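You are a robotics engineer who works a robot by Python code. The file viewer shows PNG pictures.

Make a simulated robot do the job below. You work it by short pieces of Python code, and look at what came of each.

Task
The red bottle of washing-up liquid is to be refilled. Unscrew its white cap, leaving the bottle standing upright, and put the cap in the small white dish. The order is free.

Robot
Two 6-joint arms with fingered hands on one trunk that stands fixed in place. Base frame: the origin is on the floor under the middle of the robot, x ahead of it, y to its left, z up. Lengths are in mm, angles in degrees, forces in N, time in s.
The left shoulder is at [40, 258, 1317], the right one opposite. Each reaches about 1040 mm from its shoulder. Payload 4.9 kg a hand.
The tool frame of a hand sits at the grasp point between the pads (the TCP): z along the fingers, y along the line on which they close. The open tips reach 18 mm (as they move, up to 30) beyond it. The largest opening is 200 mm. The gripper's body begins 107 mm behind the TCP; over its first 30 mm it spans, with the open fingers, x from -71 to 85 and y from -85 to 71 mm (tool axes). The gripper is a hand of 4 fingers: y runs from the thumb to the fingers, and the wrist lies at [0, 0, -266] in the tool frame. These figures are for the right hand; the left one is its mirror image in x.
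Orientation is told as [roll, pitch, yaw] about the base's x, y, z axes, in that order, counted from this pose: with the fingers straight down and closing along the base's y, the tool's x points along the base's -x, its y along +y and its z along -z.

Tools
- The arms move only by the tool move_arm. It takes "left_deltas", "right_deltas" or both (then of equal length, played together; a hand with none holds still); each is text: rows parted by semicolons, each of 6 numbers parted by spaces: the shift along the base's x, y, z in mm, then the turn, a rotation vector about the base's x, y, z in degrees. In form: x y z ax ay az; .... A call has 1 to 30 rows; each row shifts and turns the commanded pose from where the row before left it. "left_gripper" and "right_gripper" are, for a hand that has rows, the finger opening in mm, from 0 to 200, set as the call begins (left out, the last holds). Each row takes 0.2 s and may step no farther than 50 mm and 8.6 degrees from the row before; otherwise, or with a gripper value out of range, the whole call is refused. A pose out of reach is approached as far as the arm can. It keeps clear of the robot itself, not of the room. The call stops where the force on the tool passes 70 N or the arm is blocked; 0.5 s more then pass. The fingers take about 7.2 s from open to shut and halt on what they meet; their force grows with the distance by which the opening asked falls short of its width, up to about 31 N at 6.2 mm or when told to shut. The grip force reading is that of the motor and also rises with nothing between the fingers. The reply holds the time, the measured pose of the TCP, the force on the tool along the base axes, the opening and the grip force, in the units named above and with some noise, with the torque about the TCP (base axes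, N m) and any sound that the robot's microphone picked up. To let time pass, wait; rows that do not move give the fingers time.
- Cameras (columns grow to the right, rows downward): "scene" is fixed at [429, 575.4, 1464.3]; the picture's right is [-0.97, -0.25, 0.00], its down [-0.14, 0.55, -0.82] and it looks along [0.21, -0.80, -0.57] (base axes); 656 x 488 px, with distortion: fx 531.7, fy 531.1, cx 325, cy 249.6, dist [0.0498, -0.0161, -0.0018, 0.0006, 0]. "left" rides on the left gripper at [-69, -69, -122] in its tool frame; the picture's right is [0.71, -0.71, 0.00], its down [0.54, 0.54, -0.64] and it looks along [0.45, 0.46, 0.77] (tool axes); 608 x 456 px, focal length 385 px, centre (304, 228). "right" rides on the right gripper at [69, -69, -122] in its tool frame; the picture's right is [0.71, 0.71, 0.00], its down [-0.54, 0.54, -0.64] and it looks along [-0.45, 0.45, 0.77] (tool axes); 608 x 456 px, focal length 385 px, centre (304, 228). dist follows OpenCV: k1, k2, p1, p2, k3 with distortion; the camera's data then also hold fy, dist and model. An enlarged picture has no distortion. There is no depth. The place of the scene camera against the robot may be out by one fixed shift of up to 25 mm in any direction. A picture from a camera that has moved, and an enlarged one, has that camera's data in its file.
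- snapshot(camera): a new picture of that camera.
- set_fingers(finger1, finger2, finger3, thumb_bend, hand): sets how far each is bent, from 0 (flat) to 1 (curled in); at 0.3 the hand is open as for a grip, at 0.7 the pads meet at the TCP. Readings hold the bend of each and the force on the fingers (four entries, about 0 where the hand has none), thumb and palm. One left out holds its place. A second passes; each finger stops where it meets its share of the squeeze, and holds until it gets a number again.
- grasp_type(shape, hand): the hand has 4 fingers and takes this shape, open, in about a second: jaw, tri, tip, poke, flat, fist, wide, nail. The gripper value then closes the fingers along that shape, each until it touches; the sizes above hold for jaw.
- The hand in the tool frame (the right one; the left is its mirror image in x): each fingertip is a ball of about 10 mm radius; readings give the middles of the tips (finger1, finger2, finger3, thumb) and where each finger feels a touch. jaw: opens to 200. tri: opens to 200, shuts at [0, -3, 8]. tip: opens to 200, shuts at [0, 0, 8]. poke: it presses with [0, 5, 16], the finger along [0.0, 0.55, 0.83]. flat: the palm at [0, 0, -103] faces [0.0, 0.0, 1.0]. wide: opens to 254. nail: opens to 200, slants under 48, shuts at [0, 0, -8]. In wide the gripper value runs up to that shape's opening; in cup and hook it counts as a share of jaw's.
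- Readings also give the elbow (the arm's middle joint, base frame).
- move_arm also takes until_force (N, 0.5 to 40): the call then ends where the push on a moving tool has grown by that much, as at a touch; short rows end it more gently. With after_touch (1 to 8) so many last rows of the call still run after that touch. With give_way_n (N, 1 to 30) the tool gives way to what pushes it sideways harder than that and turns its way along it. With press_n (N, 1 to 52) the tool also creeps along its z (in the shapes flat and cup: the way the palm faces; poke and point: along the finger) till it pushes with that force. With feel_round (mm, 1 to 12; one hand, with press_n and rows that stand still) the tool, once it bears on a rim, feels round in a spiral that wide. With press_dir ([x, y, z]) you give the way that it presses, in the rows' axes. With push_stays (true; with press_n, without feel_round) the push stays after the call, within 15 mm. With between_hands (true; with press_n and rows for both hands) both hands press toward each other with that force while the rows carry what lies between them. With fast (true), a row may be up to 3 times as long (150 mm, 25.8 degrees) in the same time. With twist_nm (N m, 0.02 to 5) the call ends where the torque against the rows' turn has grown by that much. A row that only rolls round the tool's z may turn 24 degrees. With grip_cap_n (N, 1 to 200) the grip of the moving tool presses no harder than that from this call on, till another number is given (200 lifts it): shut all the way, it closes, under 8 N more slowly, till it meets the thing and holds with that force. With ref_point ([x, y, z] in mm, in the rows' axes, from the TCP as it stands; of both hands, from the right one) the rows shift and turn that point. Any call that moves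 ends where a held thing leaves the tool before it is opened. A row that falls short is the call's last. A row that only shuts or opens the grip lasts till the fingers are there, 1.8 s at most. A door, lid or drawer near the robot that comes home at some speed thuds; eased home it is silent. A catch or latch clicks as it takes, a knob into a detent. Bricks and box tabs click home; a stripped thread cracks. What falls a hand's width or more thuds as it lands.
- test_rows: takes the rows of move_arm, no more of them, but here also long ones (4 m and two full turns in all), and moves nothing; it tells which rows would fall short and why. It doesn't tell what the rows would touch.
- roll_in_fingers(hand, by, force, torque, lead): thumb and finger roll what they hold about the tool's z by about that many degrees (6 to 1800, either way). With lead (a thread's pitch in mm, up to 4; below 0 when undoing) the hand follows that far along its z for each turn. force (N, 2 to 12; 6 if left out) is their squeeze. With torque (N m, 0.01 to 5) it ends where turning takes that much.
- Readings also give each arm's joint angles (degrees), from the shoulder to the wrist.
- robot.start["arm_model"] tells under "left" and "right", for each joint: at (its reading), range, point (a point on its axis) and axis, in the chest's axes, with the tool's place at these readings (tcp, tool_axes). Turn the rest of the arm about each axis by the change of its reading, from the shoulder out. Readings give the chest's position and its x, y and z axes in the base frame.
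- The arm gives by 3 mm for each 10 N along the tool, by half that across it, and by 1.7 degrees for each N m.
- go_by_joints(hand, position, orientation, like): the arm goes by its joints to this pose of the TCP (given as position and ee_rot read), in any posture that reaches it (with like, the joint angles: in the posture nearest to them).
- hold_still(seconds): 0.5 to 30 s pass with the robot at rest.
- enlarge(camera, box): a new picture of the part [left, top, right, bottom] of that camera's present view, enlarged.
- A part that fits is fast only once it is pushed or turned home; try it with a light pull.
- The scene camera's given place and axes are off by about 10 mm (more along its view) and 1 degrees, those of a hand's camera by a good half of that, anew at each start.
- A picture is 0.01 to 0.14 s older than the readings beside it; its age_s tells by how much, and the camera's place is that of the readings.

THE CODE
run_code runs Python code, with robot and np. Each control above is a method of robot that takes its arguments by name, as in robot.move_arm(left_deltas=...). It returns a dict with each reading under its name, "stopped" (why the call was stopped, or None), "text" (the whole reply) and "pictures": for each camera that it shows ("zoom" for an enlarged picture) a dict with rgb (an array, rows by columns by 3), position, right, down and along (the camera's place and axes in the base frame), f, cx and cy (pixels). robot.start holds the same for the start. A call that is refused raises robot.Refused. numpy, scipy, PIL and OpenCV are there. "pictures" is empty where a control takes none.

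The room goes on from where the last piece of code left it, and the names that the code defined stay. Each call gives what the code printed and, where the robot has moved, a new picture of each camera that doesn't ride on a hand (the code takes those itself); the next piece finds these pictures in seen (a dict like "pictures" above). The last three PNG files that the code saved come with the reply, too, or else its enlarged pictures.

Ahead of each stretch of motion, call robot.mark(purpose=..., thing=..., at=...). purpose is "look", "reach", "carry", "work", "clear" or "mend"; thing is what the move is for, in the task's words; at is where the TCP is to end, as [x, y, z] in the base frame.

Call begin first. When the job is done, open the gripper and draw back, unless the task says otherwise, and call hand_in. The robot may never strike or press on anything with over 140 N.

Request:
begin()

```text
The code runs in /workdir/runs/start0.
time_s: 0.0
left_position: [735.9, 258.2, 892.6]
left_ee_rot: [-0.1, 0.0, 0.0]
left_force: [-0.1, 0.8, -0.8]
left_torque: [-0.03, 0.01, 0.01]
left_opening: 199.8
left_gripper_force: 0.1
left_shape: jaw
left_bend: [0.3, 0.3, 0.3, 0.3]
left_finger forces: [0.1, 0.1, 0.1, 0.1, 0.1, 0.0]
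left_fingertips: [[-110.4, 0.2, 7.6], [0.3, 109.3, 7.9], [109.5, -0.4, 7.5], [0.1, -110.3, 8.2]]
left_joint angles: [48.7, 0.0, 0.0, 55.2, 47.5, -130.8, 137.5]
left_elbow: [342.2, 257.4, 1095.5]
right_position: [405.3, -462.1, 1200.3]
right_ee_rot: [0.0, -0.1, -27.5]
right_force: [0.1, 0.2, 0.0]
right_torque: [0.01, -0.02, -0.01]
right_opening: 199.8
right_gripper_force: 0.0
right_shape: jaw
right_bend: [0.3, 0.3, 0.3, 0.3]
right_finger forces: [0.0, 0.0, 0.1, 0.1, 0.1, 0.0]
right_fingertips: [[108.9, 0.3, 7.7], [0.3, 108.7, 8.2], [-108.6, 0.8, 7.7], [-0.5, -109.8, 8.4]]
right_joint angles: [19.1, 95.9, 0.0, 119.7, -122.5, 130.4, 100.7]
right_elbow: [57.3, -627.4, 1363.2]
chest position: [0.8, 0.5, 1317.6]
chest axes: [[1.0, 0.0, 0.0], [0.0, 1.0, 0.0], [0.0, 0.0, 1.0]]
at 0 s; pictures: scene
```

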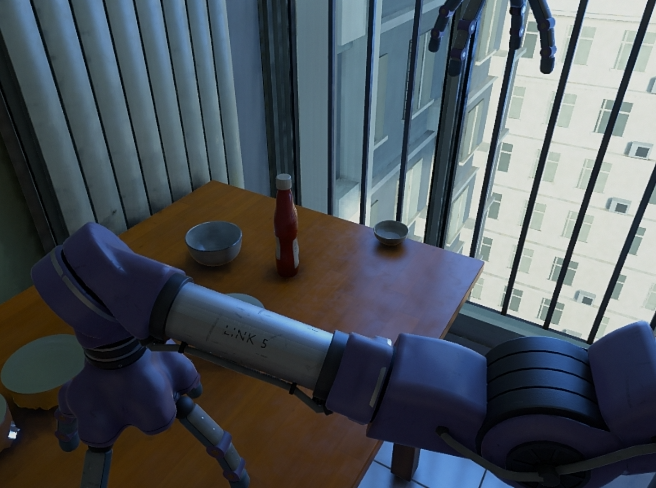

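```python
import json
from PIL import Image
print({k:v for k,v in robot.start.items() if k not in('pictures','text')})
P={}
for c in ['scene','left','right']:
    r=robot.snapshot(camera=c)
    p=r['pictures'][c]; P[c]=p
    print(c,{k:v for k,v in p.items() if k!='rgb'})
    Image.fromarray(p['rgb']).resize((p['rgb'].shape[1]*2,p['rgb'].shape[0]*2),Image.LANCZOS).save(c+'0.png')
```

```text
{'stopped': None, 'time_s': 0.0, 'left_position': [735.9, 258.2, 892.6], 'left_ee_rot': [-0.1, 0.0, 0.0], 'left_force': [-0.1, 0.8, -0.8], 'left_torque': [-0.03, 0.01, 0.01], 'left_opening': 199.8, 'left_gripper_force': 0.1, 'left_shape': 'jaw', 'left_bend': [0.3, 0.3, 0.3, 0.3], 'left_finger forces': [0.1, 0.1, 0.1, 0.1, 0.1, 0.0], 'left_fingertips': [[-110.4, 0.2, 7.6], [0.3, 109.3, 7.9], [109.5, -0.4, 7.5], [0.1, -110.3, 8.2]], 'left_joint angles': [48.7, 0.0, 0.0, 55.2, 47.5, -130.8, 137.5], 'left_elbow': [342.2, 257.4, 1095.5], 'right_position': [405.3, -462.1, 1200.3], 'right_ee_rot': [0.0, -0.1, -27.5], 'right_force': [0.1, 0.2, 0.0], 'right_torque': [0.01, -0.02, -0.01], 'right_opening': 199.8, 'right_gripper_force': 0.0, 'right_shape': 'jaw', 'right_bend': [0.3, 0.3, 0.3, 0.3], 'right_finger forces': [0.0, 0.0, 0.1, 0.1, 0.1, 0.0], 'right_fingertips': [[108.9, 0.3, 7.7], [0.3, 108.7, 8.2], [-108.6, 0.8, 7.7], [-0.5, -109.8, 8.4]], 'right_joint angles': [19.1, 95.9, 0.0, 119.7, -122.5, 130.4, 100.7], 'right_elbow': [57.3, -627.4, 1363.2], 'chest position': [0.8, 0.5, 1317.6], 'chest axes': [[1.0, 0.0, 0.0], [0.0, 1.0, 0.0], [0.0, 0.0, 1.0]], 'arm_model': {'left': {'at': [48.72, -0.02, 0.0, 55.21, 47.48, -130.82, 137.5], 'range': [[-66.0, 170.0], [-23.0, 147.0], [0.0, 0.0], [2.0, 144.0], [-164.0, 164.0], [-164.0, 164.0], [-172.0, 172.0]], 'point': [[40.0, 181.7, 0.0], [40.0,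 258.1, 0.0], [124.1, 258.1, -73.9], [342.0, 258.0, -221.6], [473.5, 258.0, -222.7], [736.1, 257.9, -157.6], [736.1, 258.0, -212.6]], 'axis': [[0.0, -1.0, 0.0], [0.6598, 0.0, 0.7514], [0.0, 0.0, 0.0], [-0.0002, -1.0, 0.0002], [-0.9706, 0.0002, -0.2407], [-0.6392, -0.585, 0.4992], [-0.0007, -0.0008, 1.0]], 'slides': [False, False, False, False, False, False, False], 'tcp': [736.3, 258.1, -423.4], 'tool_axes': [[-1.0, 0.0007, -0.0007], [0.0007, 1.0, 0.0008], [0.0007, 0.0008, -1.0]]}, 'right': {'at': [19.11, 95.93, 0.0, 119.73, -122.55, 130.44, 100.71], 'range': [[-66.0, 170.0], [-23.0, 147.0], [0.0, 0.0], [2.0, 144.0], [-164.0, 164.0], [-164.0, 164.0], [-172.0, 172.0]], 'point': [[40.0, -181.7, 0.0], [40.0, -258.1, 0.0], [36.2, -369.5, 10.9], [58.3, -629.3, 47.1], [179.3, -594.8, 85.3], [405.8, -461.4, 149.1], [405.8, -461.4, 94.1]], 'axis': [[0.0, -1.0, 0.0], [-0.9449, 0.0, -0.3274], [0.0, 0.0, 0.0], [-0.3256, 0.1032, 0.9398], [0.8373, 0.4932, 0.2359], [0.2499, 0.8291, -0.5001], [-0.0004, 0.0002, -1.0]], 'slides': [False, False, False, False, False, False, False], 'tcp': [405.7, -461.3, -116.6], 'tool_axes': [[-0.887, 0.4617, 0.0004], [0.4617, 0.887, 0.0], [-0.0004, 0.0002, -1.0]]}}}
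scene {'position': array([ 429. ,  575.4, 1464.3]), 'right': array([-0.967 , -0.2548,  0.    ]), 'down': array([-0.1445,  0.5481, -0.8238]), 'along': array([ 0.2099, -0.7966, -0.5668]), 'f': 531.7, 'cx': 325.0, 'cy': 249.6, 'fy': 531.1, 'dist': array([ 0.0498, -0.0161, -0.0018,  0.0006,  0.    ]), 'model': 'radial', 'age_s': 0.036}
left {'position': array([ 805.5,  188.6, 1015.8]), 'right': array([-0.707 , -0.7072, -0.001 ]), 'down': array([-0.5415,  0.5404,  0.644 ]), 'along': array([-0.4549,  0.4559, -0.7651]), 'f': 385.0, 'cx': 304.0, 'cy': 228.0, 'age_s': 0.027}
right {'position': array([ 312.5, -491.4, 1322.8]), 'right': array([-3.010e-01,  9.536e-01, -4.000e-04]), 'down': array([0.7307, 0.2308, 0.6426]), 'along': array([ 0.6129,  0.1932, -0.7662]), 'f': 385.0, 'cx': 304.0, 'cy': 228.0, 'age_s': 0.034}
at 0 s; pictures: scene0.png, left0.png, right0.png
```

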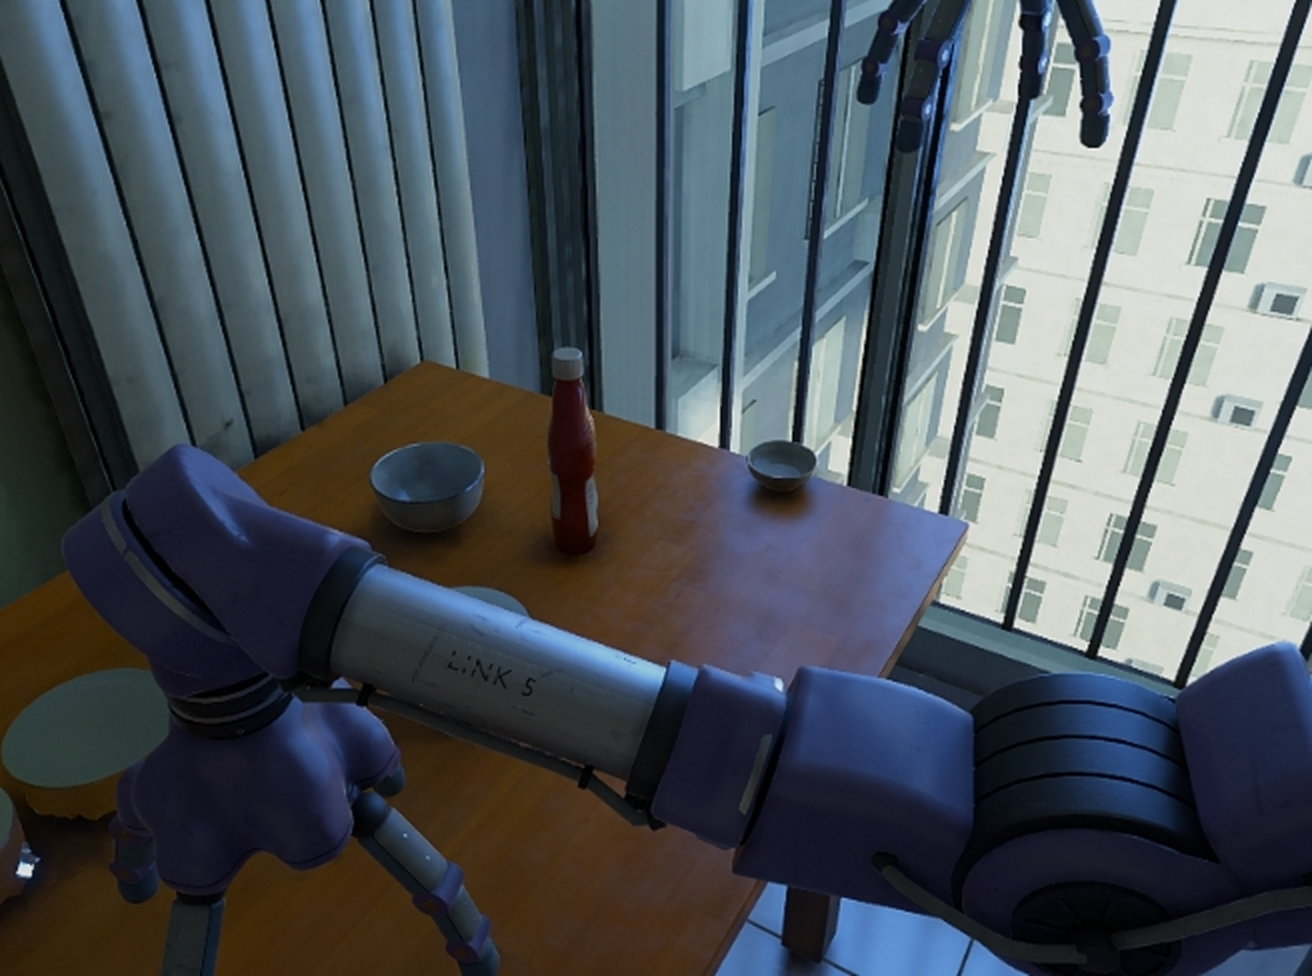

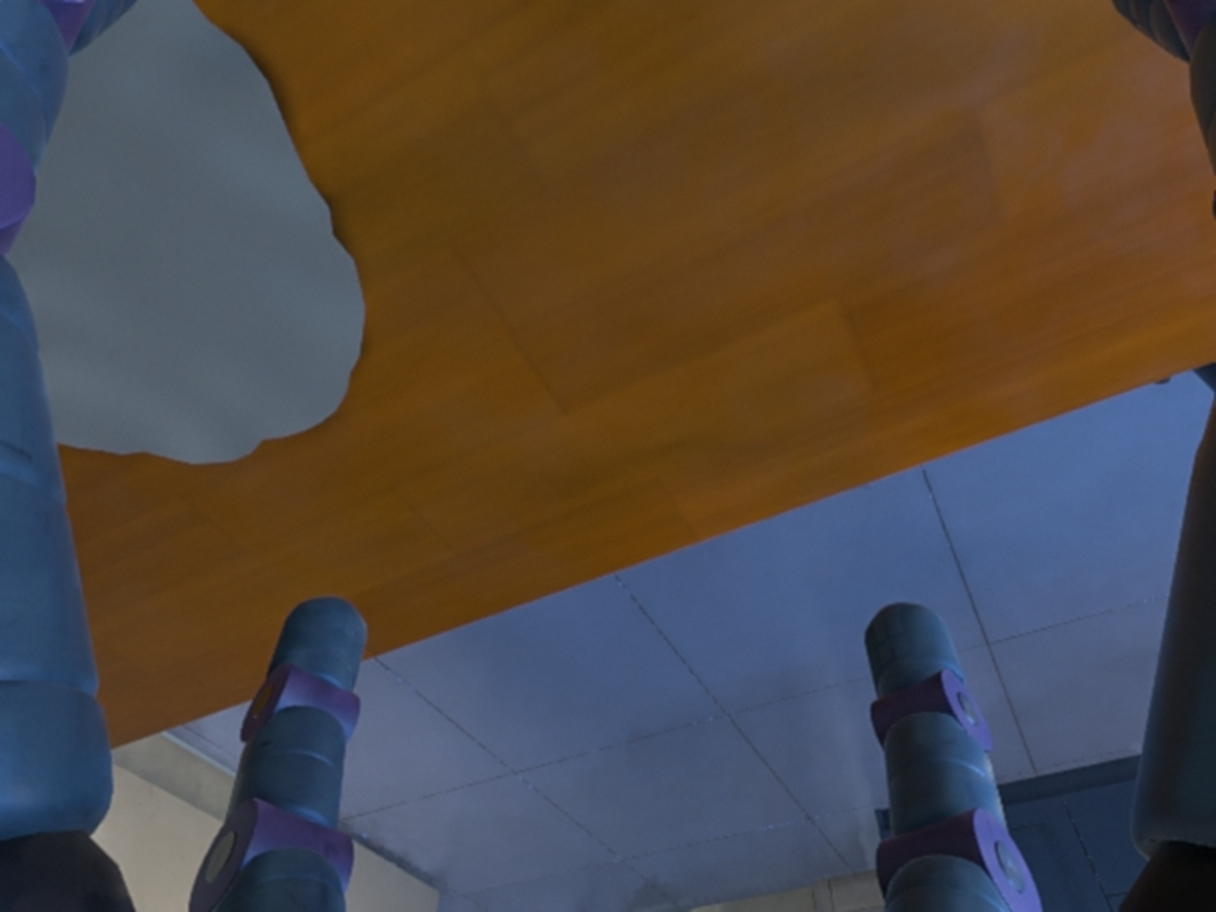

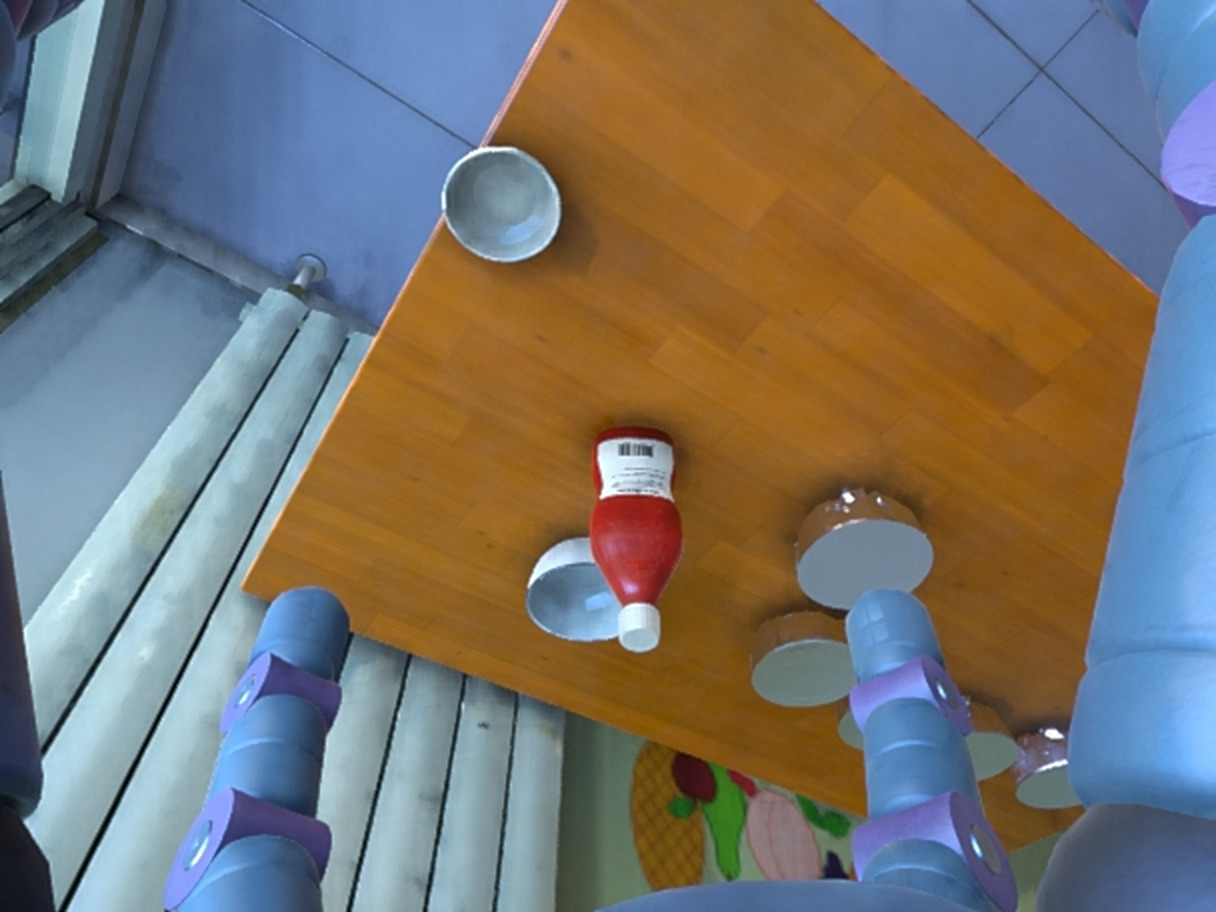

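```python
Z={}
def zoom(cam,box,name):
    r=robot.enlarge(camera=cam,box=box)
    p=r['pictures']['zoom']; Z[name]=p
    print(name,p['rgb'].shape,{k:v for k,v in p.items() if k!='rgb'})
    Image.fromarray(p['rgb']).save(name+'.png')
    return p
zoom('scene',[225,165,345,285],'zs_b');
zoom('right',[255,205,385,335],'zr_b');
zoom('scene',[350,200,440,270],'zs_d');
```

```text
zs_b (489, 656, 3) {'position': array([ 429. ,  575.4, 1464.3]), 'right': array([-0.967 , -0.2548,  0.    ]), 'down': array([-0.1445,  0.5481, -0.8238]), 'along': array([ 0.2099, -0.7966, -0.5668]), 'f': 2166.7, 'cx': 490.6, 'cy': 344.2, 'age_s': 0.036}
zr_b (456, 608, 3) {'position': array([ 312.5, -491.4, 1322.8]), 'right': array([-3.010e-01,  9.536e-01, -4.000e-04]), 'down': array([0.7307, 0.2308, 0.6426]), 'along': array([ 0.6129,  0.1932, -0.7662]), 'f': 1350.6, 'cx': 247.9, 'cy': 80.7, 'age_s': 0.034}
zs_d (489, 656, 3) {'position': array([ 429. ,  575.4, 1464.3]), 'right': array([-0.967 , -0.2548,  0.    ]), 'down': array([-0.1445,  0.5481, -0.8238]), 'along': array([ 0.2099, -0.7966, -0.5668]), 'f': 3711.9, 'cx': -159.4, 'cy': 346.2, 'age_s': 0.036}
at 0 s; pictures: zs_b.png, zr_b.png, zs_d.png
```

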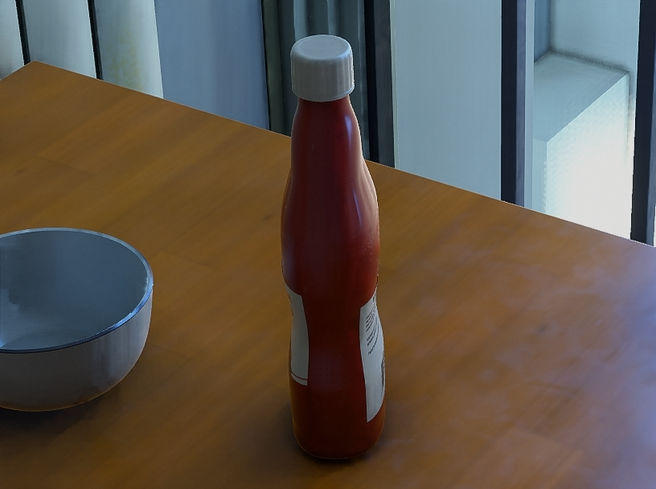

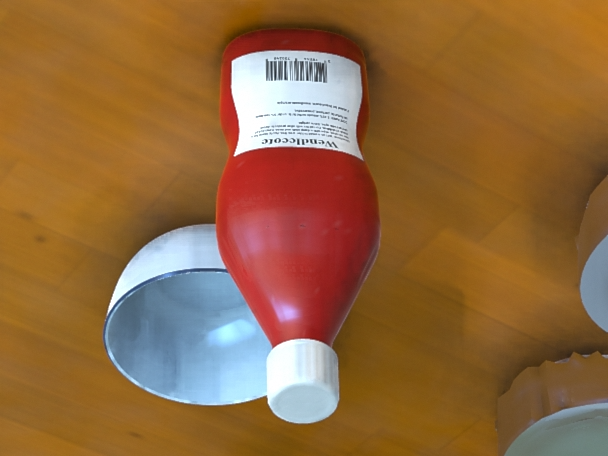

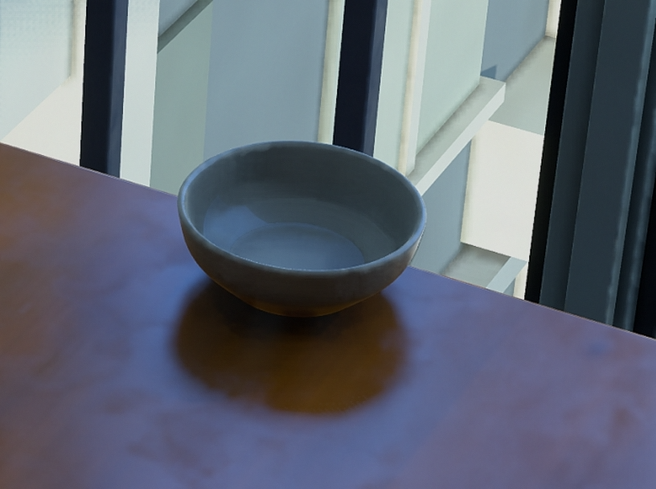

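```python
import cv2
from scipy.spatial.transform import Rotation as Rot
def ray(p,u,v):
    if 'dist' in p:
        K=np.array([[p['f'],0,p['cx']],[0,p['fy'],p['cy']],[0,0,1]])
        x,y=cv2.undistortPoints(np.array([[[u,v]]],float),K,np.array(p['dist']))[0,0]
    else:
        x=(u-p['cx'])/p['f']; y=(v-p['cy'])/p['f']
    d=x*np.array(p['right'])+y*np.array(p['down'])+np.array(p['along'])
    return np.array(p['position'],float),d/np.linalg.norm(d)
def tri(*rs):
    A=np.zeros((3,3));b=np.zeros(3)
    for o,d in rs:
        M=np.eye(3)-np.outer(d,d);A+=M;b+=M@o
    x=np.linalg.solve(A,b)
    return x.round(1),[round(float(np.linalg.norm(np.cross(x-o,d))),1) for o,d in rs]
def onz(p,u,v,z):
    o,d=ray(p,u,v);return (o+d*(z-o[2])/d[2]).round(1)
def proj(p,X):
    X=np.atleast_2d(X)-np.array(p['position'])
    c=np.stack([X@p['right'],X@p['down'],X@p['along']],1)
    if 'dist' in p:
        K=np.array([[p['f'],0,p['cx']],[0,p['fy'],p['cy']],[0,0,1]])
        return cv2.projectPoints(c,np.zeros(3),np.zeros(3),K,np.array(p['dist']))[0][:,0]
    return np.stack([p['cx']+p['f']*c[:,0]/c[:,2],p['cy']+p['f']*c[:,1]/c[:,2]],1)
S,R=P['scene'],P['right']
print('cap top',tri(ray(Z['zs_b'],321,46),ray(Z['zr_b'],303,402)))
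print('dish rim centre',tri(ray(Z['zs_d'],302,206),ray(R,501/2,204/2)))
print('table corner far right',tri(ray(S,425/2,361/2),ray(R,242/2,590/2)))
print('bowl rim centre',tri(ray(S,427/2,472/2),ray(Z['zr_b'],205,336)))
for z in(740,750,760):
    print(z,'near corner',onz(S,967/2,522/2,z),onz(S,720/2,975/2,z),'R edge',onz(R,820/2,0,z),onz(R,1158/2,293/2,z),'L',onz(P['left'],1190/2,372/2,z),onz(P['left'],112/2,748/2,z))
zoom('right',[380,225,560,415],'zr_o');
zoom('right',[205,60,295,140],'zr_d');
zoom('scene',[0,270,290,488],'zs_o');
```

```text
cap top (array([ 751.5, -330.1,  979.5]), [3.5, 3.5])
dish rim centre (array([ 546.1, -500.2,  783.8]), [3.9, 3.9])
table corner far right (array([1097.9, -687.1,  746.6]), [4.5, 4.5])
bowl rim centre (array([ 922.6, -327. ,  810.6]), [3.8, 3.8])
740 near corner [ 329.7 -490.7  740. ] [493.1 133.5 740. ] R edge [ 361.9 -329.3  740. ] [469.6  41.7 740. ] L [498.7 143.2 740. ] [696.9 780.4 740. ]
750 near corner [ 331.1 -476.   750. ] [492.2 139.6 750. ] R edge [ 361.1 -332.   750. ] [466.9  32.5 750. ] L [509.8 144.9 750. ] [700.8 759.  750. ]
760 near corner [ 332.5 -461.3  760. ] [491.3 145.7 760. ] R edge [ 360.2 -334.8  760. ] [464.2  23.4 760. ] L [520.9 146.5 760. ] [704.8 737.5 760. ]
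zr_o (456, 608, 3) {'position': array([ 312.5, -491.4, 1322.8]), 'right': array([-3.010e-01,  9.536e-01, -4.000e-04]), 'down': array([0.7307, 0.2308, 0.6426]), 'along': array([ 0.6129,  0.1932, -0.7662]), 'f': 924.1, 'cx': -94.4, 'cy': 7.2, 'age_s': 0.034}
zr_d (456, 608, 3) {'position': array([ 312.5, -491.4, 1322.8]), 'right': array([-3.010e-01,  9.536e-01, -4.000e-04]), 'down': array([0.7307, 0.2308, 0.6426]), 'along': array([ 0.6129,  0.1932, -0.7662]), 'f': 2194.7, 'cx': 611.8, 'cy': 957.6, 'age_s': 0.034}
zs_o (489, 656, 3) {'position': array([ 429. ,  575.4, 1464.3]), 'right': array([-0.967 , -0.2548,  0.    ]), 'down': array([-0.1445,  0.5481, -0.8238]), 'along': array([ 0.2099, -0.7966, -0.5668]), 'f': 1199.7, 'cx': 728.4, 'cy': -46.2, 'age_s': 0.036}
at 0 s; pictures: zr_o.png, zr_d.png, zs_o.png
```

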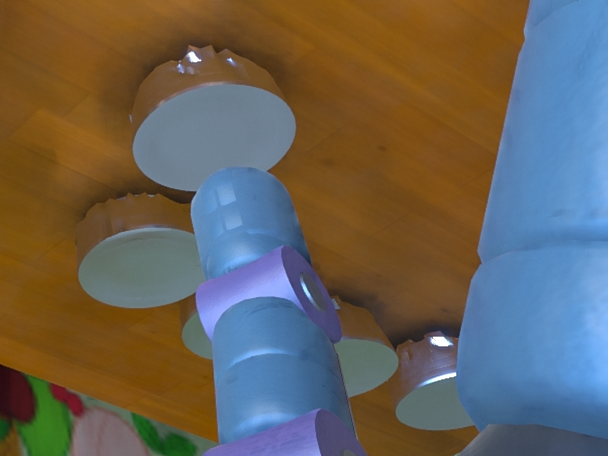

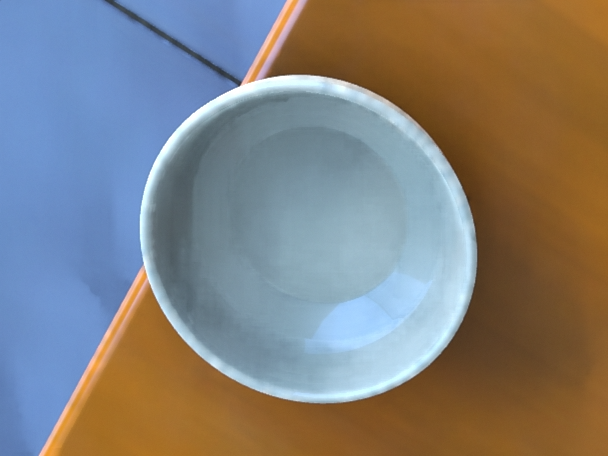

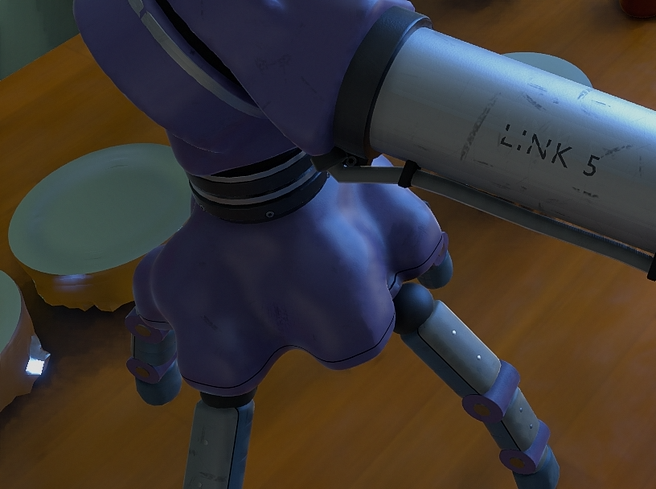

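```python
AM=robot.start['arm_model']; CH=np.array([0,0,1317.])
def fk(side,q,full=False):
    m=AM[side]; T=np.eye(4); pts=[]
    for i in range(7):
        a=np.array(m['axis'][i]); p=np.array(m['point'][i])
        pts.append((T@np.r_[p,1])[:3]+CH)
        if np.linalg.norm(a)<.5: continue
        Rm=Rot.from_rotvec(a/np.linalg.norm(a)*np.radians(q[i]-m['at'][i])).as_matrix()
        Ti=np.eye(4);Ti[:3,:3]=Rm;Ti[:3,3]=p-Rm@p
        T=T@Ti
    pos=(T@np.r_[m['tcp'],1])[:3]+CH; Rt=T[:3,:3]@np.array(m['tool_axes']).T
    return (pos,Rt,pts) if full else (pos,Rt)
from scipy.optimize import least_squares
def ik(side,pos,Rt,q0):
    idx=[0,1,3,4,5,6]; rg=np.array(AM[side]['range'])[idx]
    def f(x):
        q=np.zeros(7);q[idx]=x;p,Rm=fk(side,q)
        return np.r_[p-pos,300*Rot.from_matrix(Rm@Rt.T).as_rotvec()]
    s=least_squares(f,np.clip(np.array(q0)[idx],rg[:,0]+.01,rg[:,1]-.01),bounds=(rg[:,0],rg[:,1]))
    q=np.zeros(7);q[idx]=s.x
    return q.round(1),round(float(np.linalg.norm(s.fun)),1)
R0=np.diag([-1.,1,-1])
def Rof(rpy): return Rot.from_euler('xyz',rpy,degrees=True).as_matrix()@R0
def rpyof(Rt): return Rot.from_matrix(Rt@R0.T).as_euler('xyz',degrees=True)
print(Rof([0,-.1,-27.5]).T)
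for yaw in(-27.5,-50,-70,-90):
    print(yaw,ik('right',np.array([751,-330,985.]),Rof([0,0,yaw]),AM['right']['at']))
print('dish',ik('right',np.array([546,-500,790.]),Rof([0,0,0]),AM['right']['at']))
# neighbour
print('near item top', [onz(R,865/2,565/2,z) for z in (790,800,810,820)])
for z in (790,800,810,820):
    c=onz(Z['zr_o'],214,135,z); e=onz(Z['zr_o'],296,128,z); r=np.linalg.norm(c-e)
    th=np.linspace(0,6.28,60); uv=proj(Z['zs_o'],c+np.stack([r*np.cos(th),r*np.sin(th),0*th],1))
    print(z,c,r,uv[:,0].max(),uv[:,1].min())
a=zoom('scene',[245,168,325,228],'zs_b1'); b=zoom('scene',[245,222,325,282],'zs_b2'); c=zoom('right',[268,255,370,331],'zr_b1')
from PIL import ImageDraw
for nm in('zs_b1','zs_b2','zr_b'):
    p=Z[nm]; im=Image.fromarray(np.clip(255*(p['rgb']/255.)**(0.6 if nm[1]=='s' else 1),0,255).astype('uint8')).resize((p['rgb'].shape[1]*2,p['rgb'].shape[0]*2),Image.LANCZOS); d=ImageDraw.Draw(im)
    for z in range(750,990,10):
        u,v=proj(p,[751.5,-330.1,z])[0]*2; d.ellipse([u-2,v-2,u+2,v+2],fill='cyan'); d.text((u+5,v-5),str(z),fill='cyan')
    im.save(nm+'_a.png')
```

```text
[[-8.87009482e-01  4.61747910e-01 -1.74532837e-03]
 [ 4.61748613e-01  8.87010833e-01  5.42101086e-20]
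 [ 1.54812517e-03 -8.05902953e-04 -9.99998477e-01]]
-27.5 (array([  29.6,   30.6,    0. ,   84.2, -164. ,  114.3,   82.6]), 184.6)
-50 (array([  29.5,   30.6,    0. ,   84.2, -164. ,  114.3,  105.1]), 184.6)
-70 (array([  29.5,   30.6,    0. ,   84.2, -164. ,  114.3,  125.1]), 184.6)
-90 (array([  29.5,   30.6,    0. ,   84.2, -164. ,  114.3,  145.1]), 184.6)
dish (array([   4.6,   43.8,    0. ,   89.5, -164. ,  106.5,   56. ]), 53.8)
near item top [array([798.4, -62.1, 790. ]), array([789.2, -70.2, 800. ]), array([780.1, -78.2, 810. ]), array([771. , -86.3, 820. ])]
790 [795.  -64.1 790. ] 68.00624971280213 576.517840887584 86.7929753037662
800 [785.9 -72.1 800. ] 66.70727096801367 588.0773700935453 74.68076099064645
810 [776.9 -80.1 810. ] 65.40833280248015 599.5519356741614 62.49525001589322
820 [767.8 -88.1 820. ] 64.067230313164 611.1220716258961 50.30624300312161
zs_b1 (489, 656, 3) {'position': array([ 429. ,  575.4, 1464.3]), 'right': array([-0.967 , -0.2548,  0.    ]), 'down': array([-0.1445,  0.5481, -0.8238]), 'along': array([ 0.2099, -0.7966, -0.5668]), 'f': 4330.5, 'cx': 653.4, 'cy': 664.2, 'age_s': 0.036}
zs_b2 (489, 656, 3) {'position': array([ 429. ,  575.4, 1464.3]), 'right': array([-0.967 , -0.2548,  0.    ]), 'down': array([-0.1445,  0.5481, -0.8238]), 'along': array([ 0.2099, -0.7966, -0.5668]), 'f': 4324.6, 'cx': 653.0, 'cy': 224.8, 'age_s': 0.036}
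zr_b1 (456, 608, 3) {'position': array([ 312.5, -491.4, 1322.8]), 'right': array([-3.010e-01,  9.536e-01, -4.000e-04]), 'down': array([0.7307, 0.2308, 0.6426]), 'along': array([ 0.6129,  0.1932, -0.7662]), 'f': 2295.1, 'cx': 214.6, 'cy': -159.5, 'age_s': 0.034}
at 0 s; pictures: zs_b1_a.png, zs_b2_a.png, zr_b_a.png
```

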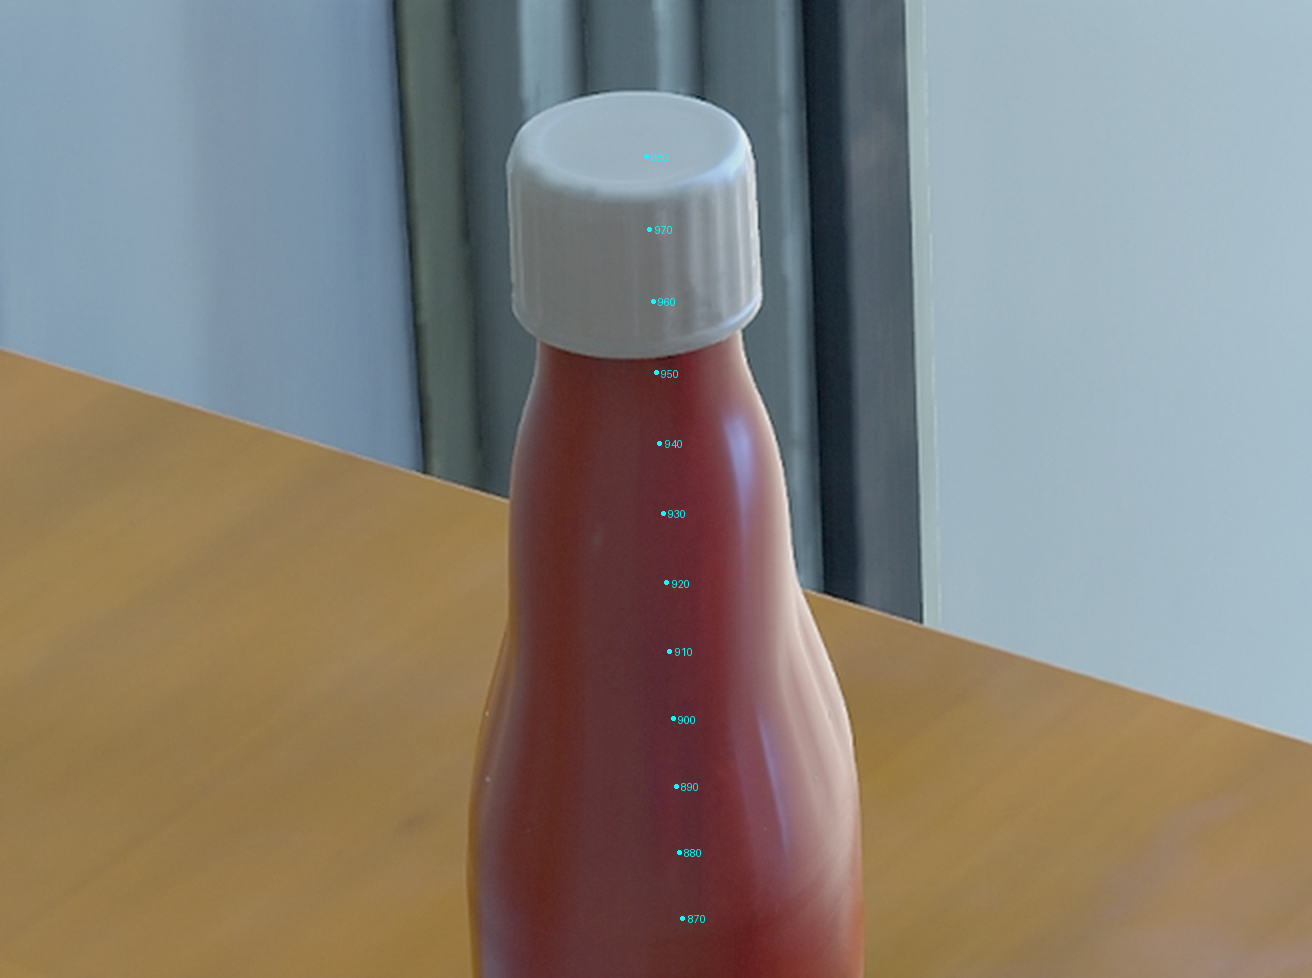

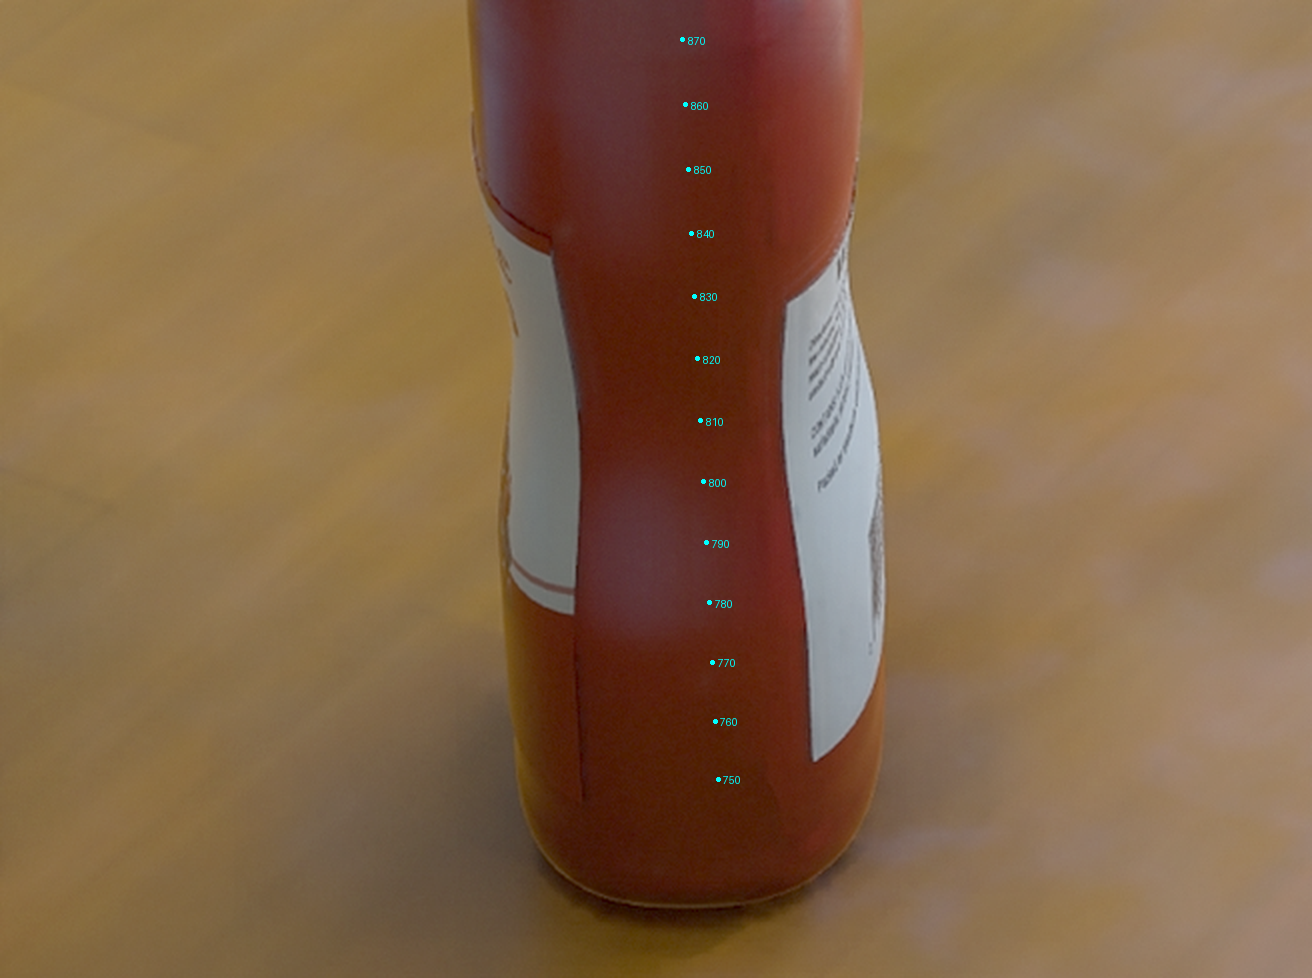

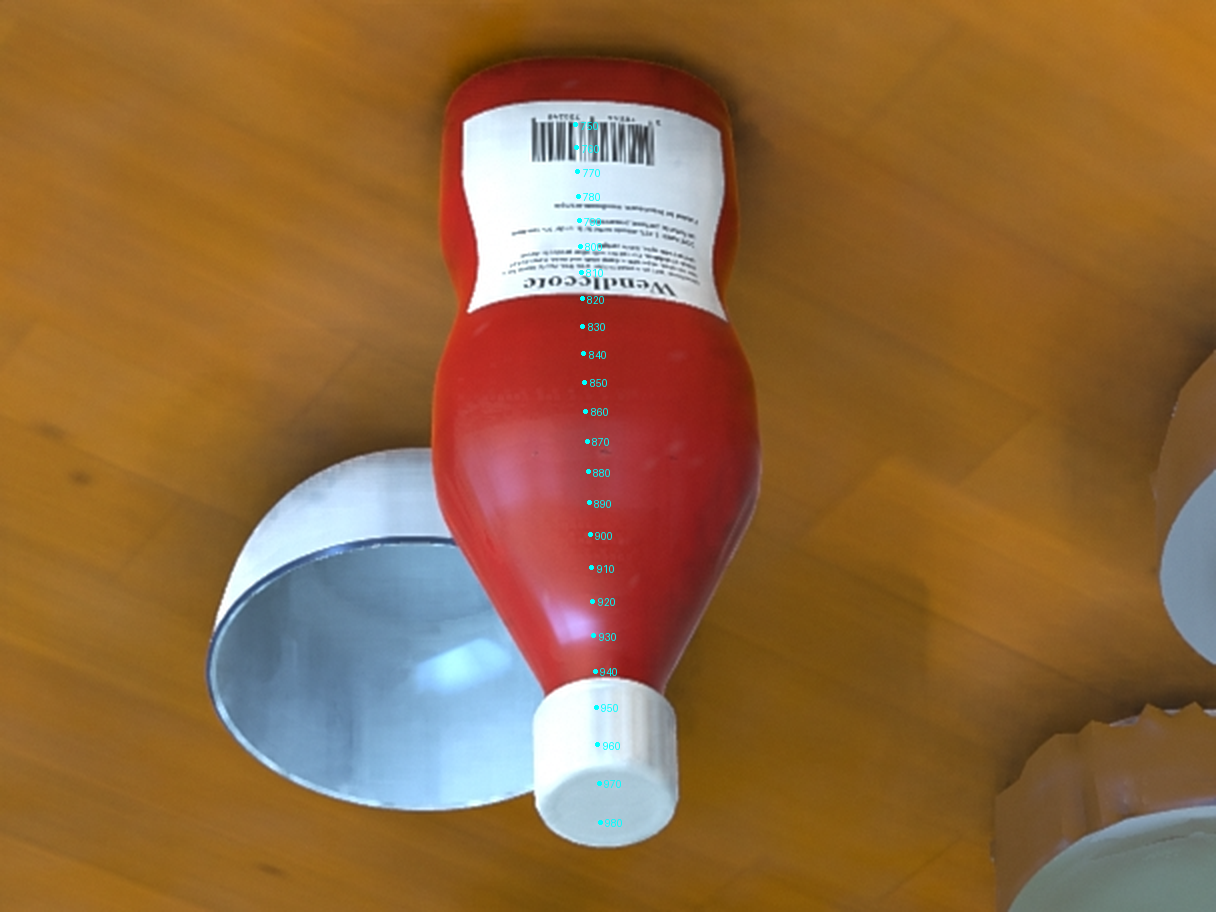

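```python
rng=np.random.default_rng(0)
def allik(side,pos,Rt,n=30):
    out=[];rg=np.array(AM[side]['range'])
    for i in range(n):
        q,e=ik(side,np.array(pos,float),Rt,rng.uniform(rg[:,0],rg[:,1]))
        if e<1 and not any(np.abs(q-o).max()<2 for o in out): out.append(q)
    return out
print('cap');  [print(q,fk('right',q,1)[2][3].round()) for q in allik('right',[751,-330,985],Rof([0,0,-27.5]))]
print('above');[print(q,fk('right',q,1)[2][3].round()) for q in allik('right',[751,-330,1060],Rof([0,0,-27.5]))]
print('dish'); [print(q,fk('right',q,1)[2][3].round()) for q in allik('right',[546,-500,790],Rof([0,0,-27.5]))]
def Rleft(az,tilt,roll=0):
    # fingers point along azimuth az, tilt below level; camera on top at roll 0
    a=np.radians(az);t=np.radians(tilt)
    z=np.array([np.cos(a)*np.cos(t),np.sin(a)*np.cos(t),-np.sin(t)])
    up=np.array([np.cos(a)*np.sin(t),np.sin(a)*np.sin(t),np.cos(t)])
    s=np.cross(z,up)
    # tool: up = (-1,-1,0)/sqrt2 ; s = z x up = (1,-1,0)/sqrt2
    x=(-up+s)/np.sqrt(2); y=(-up-s)/np.sqrt(2)
    return np.stack([x,y,z],1)@Rot.from_euler('z',roll,degrees=True).as_matrix()
for az,tilt,zc in[(-40,15,850),(-45,15,850),(-50,15,850),(-50,20,850),(-55,20,850),(-45,10,850)]:
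    Rt=Rleft(az,tilt); pos=np.array([751,-327,zc])-16*Rt[:,2]
    print(az,tilt,zc,pos.round(),rpyof(Rt).round(1));[print('  ',q,fk('left',q,1)[2][3].round()) for q in allik('left',pos,Rt,16)]
print(robot.test_rows(right_deltas='346 132 -140 0 0 0; 0 0 -75 0 0 0')['text'])
```

```text
cap
[ 56.8   6.5   0.   53.6 127.3 143.4  56.9] [ 368. -300. 1141.]
[  56.8    6.5    0.    53.6   60.3 -143.4  -10.1] [ 368. -300. 1141.]
above
[  62.2    6.6    0.    54.8   74.4 -160.5    4.3] [ 383. -301. 1173.]
[ 62.2   6.6   0.   54.8 112.4 160.5  42.2] [ 383. -301. 1173.]
dish
[  14.5   32.5    0.    83.6   74.4 -122.9  -23.4] [ 150. -459. 1020.]
-40 15 850 [ 739. -317.  854.] [-69.2 -43.1  35.5]
-45 15 850 [ 740. -316.  854.] [-69.2 -43.1  30.5]
-50 15 850 [ 741. -315.  854.] [-69.2 -43.1  25.5]
-50 20 850 [ 741. -315.  855.] [-62.8 -41.6  21.1]
-55 20 850 [ 742. -315.  855.] [-62.8 -41.6  16.1]
-45 10 850 [ 740. -316.  853.] [-76.  -44.1  35.1]
right hand would fall short: row 1, 2 (row 1: joint 2 at its end (1 is at the shoulder); short by 265.0 mm and 0.0 degrees; another posture of the arm reaches the last pose)
right fingertips at the last pose, as now bent (base frame): [[655.0, -279.0, 977.0], [802.0, -233.0, 977.0], [848.0, -380.0, 977.0], [701.0, -427.0, 977.0]]
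at 0 s; pictures: scene
```

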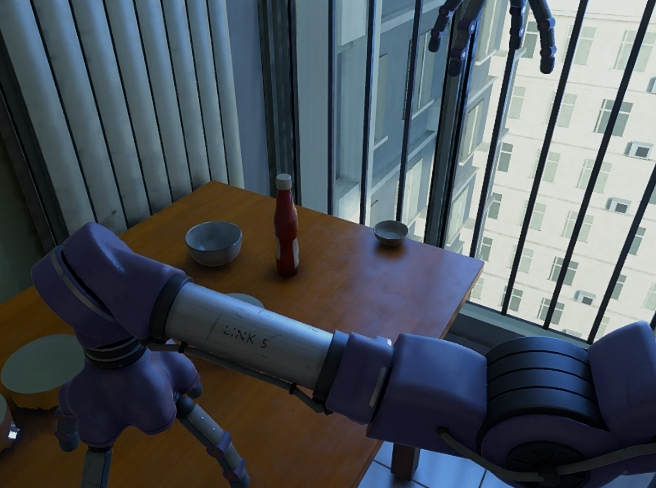

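```python
def rowstr(rows): return '; '.join(' '.join('%.3f'%x for x in r) for r in rows)
def delta(p0,Ra,p1,Rb): return np.r_[np.array(p1)-np.array(p0),np.degrees(Rot.from_matrix(Rb@Ra.T).as_rotvec())]
pL0=np.array(robot.start['left_position']);RL0=Rof(robot.start['left_ee_rot'])
B0=np.array([751,-327.])
for sh in(36,42,46,60):
  for az,tilt,zc in[(-68,14,852),(-72,12,852),(-68,14,862)]:
    Rt=Rleft(az,tilt); a=np.radians(-68)
    B=B0-sh*np.array([np.cos(a),np.sin(a)])
    pos=np.r_[B,zc]-16*Rt[:,2]
    pre=pos-110*Rt[:,2]
    q,e=ik('left',pos,Rt,[50,-20,0,30,0,-50,90])
    t=robot.test_rows(left_deltas=rowstr([delta(pL0,RL0,pre,Rt),delta(pre,Rt,pos,Rt)]))['text']
    print(sh,az,tilt,zc,pos.round(),q,e,t.split('\n')[0])
Rt=Rleft(-68,14)
for q in allik('left',[700,-200,872],Rt,30):print(q)
for xy in[(751,-330),(680,-360),(620,-400),(560,-420),(560,-500),(500,-460)]:
    for z in(1000,1040,1080,1120,1160,1200):
        q,e=ik('right',np.r_[xy,z],Rof([0,0,-27.5]),[50,10,0,70,60,-140,-10])
        if e<1:print(xy,z,q)
```

```text
36 -68 14 852 [ 732. -279.  856.] [ 50.9 -22.7   0.    9.7  95.4 -48.6  33.8] 1.0 left hand would fall short: row 1, 2 (row 1: the arm would meet the robot's body; short by 166.0 mm and 30.0 degrees; no clear posture reaches the last pose from here)
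36 -72 12 852 [ 733. -279.  855.] [ 51.  -21.9   0.    9.7  97.  -53.2  34.2] 13.6 left hand would fall short: row 1, 2 (row 1: the arm would meet the robot's body; short by 127.0 mm and 23.0 degrees; no clear posture reaches the last pose from here)
36 -68 14 862 [ 732. -279.  866.] [ 46.5 -23.    0.   18.6  89.  -50.3  41.4] 1.7 left hand would fall short: row 1, 2 (row 1: the arm would meet the robot's body; short by 166.0 mm and 30.0 degrees; no clear posture reaches the last pose from here)
42 -68 14 852 [ 729. -274.  856.] [ 45.4 -22.7   0.   19.3  89.2 -50.4  40.8] 0.0 left hand would fall short: row 1, 2 (row 1: the arm would meet the robot's body; short by 160.0 mm and 29.0 degrees; no clear posture reaches the last pose from here)
42 -72 12 852 [ 730. -273.  855.] [ 50.9 -21.5   0.    9.7  97.4 -54.1  34.3] 10.4 left hand would fall short: row 1, 2 (row 1: the arm would meet the robot's body; short by 121.0 mm and 22.0 degrees; no clear posture reaches the last pose from here)
42 -68 14 862 [ 729. -274.  866.] [ 42.8 -23.    0.   25.1  85.1 -51.8  45.9] 1.0 left hand would fall short: row 1, 2 (row 1: the arm would meet the robot's body; short by 161.0 mm and 29.0 degrees; no clear posture reaches the last pose from here)
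46 -68 14 852 [ 728. -270.  856.] [ 43.3 -22.6   0.   23.1  87.  -51.4  43.4] 0.0 left hand would fall short: row 1, 2 (row 1: the arm would meet the robot's body; short by 157.0 mm and 29.0 degrees; no clear posture reaches the last pose from here)
46 -72 12 852 [ 729. -269.  855.] [ 50.9 -21.2   0.    9.7  97.7 -54.7  34.3] 8.3 left hand would fall short: row 1, 2 (row 1: the arm would meet the robot's body; short by 117.0 mm and 22.0 degrees; no clear posture reaches the last pose from here)
46 -68 14 862 [ 728. -270.  866.] [ 41.  -23.    0.   28.3  83.4 -52.6  48. ] 0.2 left hand would fall short: row 1, 2 (row 1: the arm would meet the robot's body; short by 157.0 mm and 29.0 degrees; no clear posture reaches the last pose from here)
60 -68 14 852 [ 723. -257.  856.] [ 38.3 -22.2   0.   31.6  83.  -54.3  49. ] 0.0 left hand would fall short: row 1, 2 (row 1: the arm would meet the robot's body; short by 143.0 mm and 27.0 degrees; no clear posture reaches the last pose from here)
60 -72 12 852 [ 724. -256.  855.] [ 50.7 -20.3   0.    9.7  98.8 -56.7  34.4] 1.1 left hand would fall short: row 1, 2 (row 1: the arm would meet the robot's body; short by 103.0 mm and 20.0 degrees; no clear posture reaches the last pose from here)
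60 -68 14 862 [ 723. -257.  866.] [ 36.9 -22.6   0.   35.3  80.5 -55.3  52.4] 0.0 left hand would fall short: row 1, 2 (row 1: the arm would meet the robot's body; short by 145.0 mm and 27.0 degrees; no clear posture reaches the last pose from here)
[  26.   -20.4    0.    55.  -138.2   65.3 -152. ]
[ 26.  -20.4   0.   54.9  77.3 -65.3  63.6]
(751, -330) 1000 [  57.8    6.5    0.    54.1   62.7 -146.5   -7.7]
(751, -330) 1040 [  60.6    6.6    0.    54.8   70.  -155.3   -0.3]
at 0 s; pictures: scene
```

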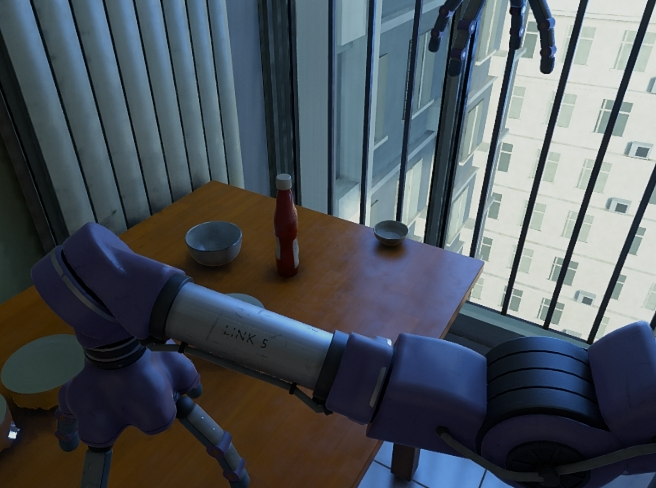

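```python
def tl(poses):
    rows=[];p,Ra=pL0,RL0
    for p1,Rb in poses: rows.append(delta(p,Ra,p1,Rb));p,Ra=p1,Rb
    return robot.test_rows(left_deltas=rowstr(rows))['text'].split('\n')[0]
import time
t0=time.time()
for az,tilt in[(-70,10),(-85,10),(-55,15)]:
  Rt=Rleft(az,tilt)
  for x in(520,600,680,740):
    lo,hi=60,-330;last=''
    for i in range(6):
        y=(lo+hi)/2
        t=tl([(np.array([x-30,80,920.]),Rt),(np.array([x,y,856.]),Rt)])
        if 'fall short' in t: hi=y;last=t
        else: lo=y
    print(az,tilt,x,'ymin',round(lo),ik('left',np.array([x,lo,856.]),Rt,[30,-10,0,55,77,-65,63]),last[28:110])
print(time.time()-t0)
```

```text
-70 10 520 ymin -50 (array([ -6. ,  -9.4,   0. ,  94.2,  94.8, -83.8,  70.7]), 0.0) row 2 (row 2: the arm would meet the robot's body; short by 12.0 mm and 0.0 degree
-70 10 600 ymin -62 (array([  6.6,  -9. ,   0. ,  80.3,  94.5, -80.8,  68.9]), 0.0) row 2 (row 2: the arm would meet the robot's body; short by 9.0 mm and 0.0 degrees
-70 10 680 ymin -86 (array([ 20.9,  -9.6,   0. ,  61.5,  94.8, -76.2,  63. ]), 0.0) row 2 (row 2: the arm would meet the robot's body; short by 6.0 mm and 0.0 degrees
-70 10 740 ymin -196 (array([ 42.4, -16.2,   0. ,  25. ,  97.2, -62.3,  43.1]), 0.0) row 2 (row 2: the arm would meet the robot's body; short by 31.0 mm and 0.0 degree
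-85 10 520 ymin -74 (array([   4.5,   -9. ,    0. ,   82.9,  102.3, -100.6,   74.6]), 0.0) row 2 (row 2: the arm would meet the robot's body; short by 10.0 mm and 0.0 degree
-85 10 600 ymin -92 (array([ 18.2,  -9.1,   0. ,  65.3, 101.4, -96.3,  69.5]), 0.0) row 2 (row 2: the arm would meet the robot's body; short by 11.0 mm and 0.0 degree
-85 10 680 ymin -226 (array([ 50.8, -16.8,   0. ,   9.7, 101.2, -75.6,  40.2]), 2.2) row 2 (row 2: the arm is stretched; short by 6.0 mm and 0.0 degrees; no clear post
-85 10 740 ymin 60 (array([  53.5,    4.5,    0. ,    9.7,  114.8, -100.2,   49.6]), 17.2) row 2 (row 2: the arm is stretched; short by 26.0 mm and 0.0 degrees; no clear pos
-55 15 520 ymin 5 (array([-15.2,  -8.3,   0. , 106.1,  82.9, -69. ,  74.2]), 0.0) row 2 (row 2: the arm would meet the robot's body; short by 4.0 mm and 0.0 degrees
-55 15 600 ymin -13 (array([ -2.9,  -9.3,   0. ,  94.3,  80.3, -67.4,  75. ]), 0.0) row 2 (row 2: the arm would meet the robot's body; short by 10.0 mm and 0.0 degree
-55 15 680 ymin -25 (array([  9.9,  -8.8,   0. ,  79.7,  80.5, -64.2,  72.9]), 0.0) row 2 (row 2: the arm would meet the robot's body; short by 7.0 mm and 0.0 degrees
-55 15 740 ymin -50 (array([ 20.5,  -9.9,   0. ,  65.3,  80.7, -60. ,  68.2]), 0.0) row 2 (row 2: the arm would meet the robot's body; short by 8.0 mm and 0.0 degrees
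19.308863639831543
at 0 s; pictures: scene
```

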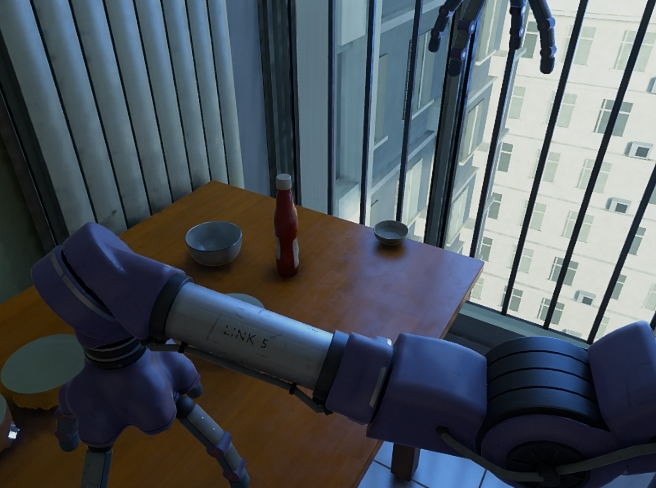

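```python
for j1 in(26,32,38,44,48,52,56,60,66):
    lo,hi=-5,-23.5;last=''
    for i in range(6):
        j2=(lo+hi)/2
        qs=[[j1,j,0,25,85,-58,50] for j in np.linspace(-3,j2,6)]
        t=tl([fk('left',q) for q in qs])
        if 'fall short' in t: hi=j2;last=t
        else: lo=j2
    p,Rt,pts=fk('left',[j1,lo,0,25,85,-58,50],1)
    print(j1,round(lo,1),'wrist',pts[5].round(),last[28:120])
```

```text
26 -11.4 wrist [515. 111. 733.] row 6 (row 6: the arm would meet the robot's body; short by 6.0 mm and 0.0 degrees; no clear
32 -13.4 wrist [571.  85. 791.] row 6 (row 6: the arm would meet the robot's body; short by 4.0 mm and 0.0 degrees; no clear
38 -15.1 wrist [619.  63. 854.] row 6 (row 6: the arm would meet the robot's body; short by 4.0 mm and 0.0 degrees; no clear
44 -16.9 wrist [660.  41. 921.] row 6 (row 6: the arm would meet the robot's body; short by 6.0 mm and 0.0 degrees; no clear
48 -17.7 wrist [684.  31. 968.] row 6 (row 6: the arm would meet the robot's body; short by 3.0 mm and 0.0 degrees; no clear
52 -18.9 wrist [ 703.   16. 1016.] row 6 (row 6: the arm would meet the robot's body; short by 4.0 mm and 0.0 degrees; no clear
56 -19.7 wrist [ 719.    6. 1065.] row 6 (row 6: the arm would meet the robot's body; short by 5.0 mm and 0.0 degrees; no clear
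60 -20.6 wrist [ 732.   -5. 1115.] row 6 (row 6: the arm would meet the robot's body; short by 4.0 mm and 0.0 degrees; no clear
66 -21.8 wrist [ 744.  -19. 1191.] row 6 (row 6: the arm would meet the robot's body; short by 7.0 mm and 0.0 degrees; no clear
at 0 s; pictures: scene
```

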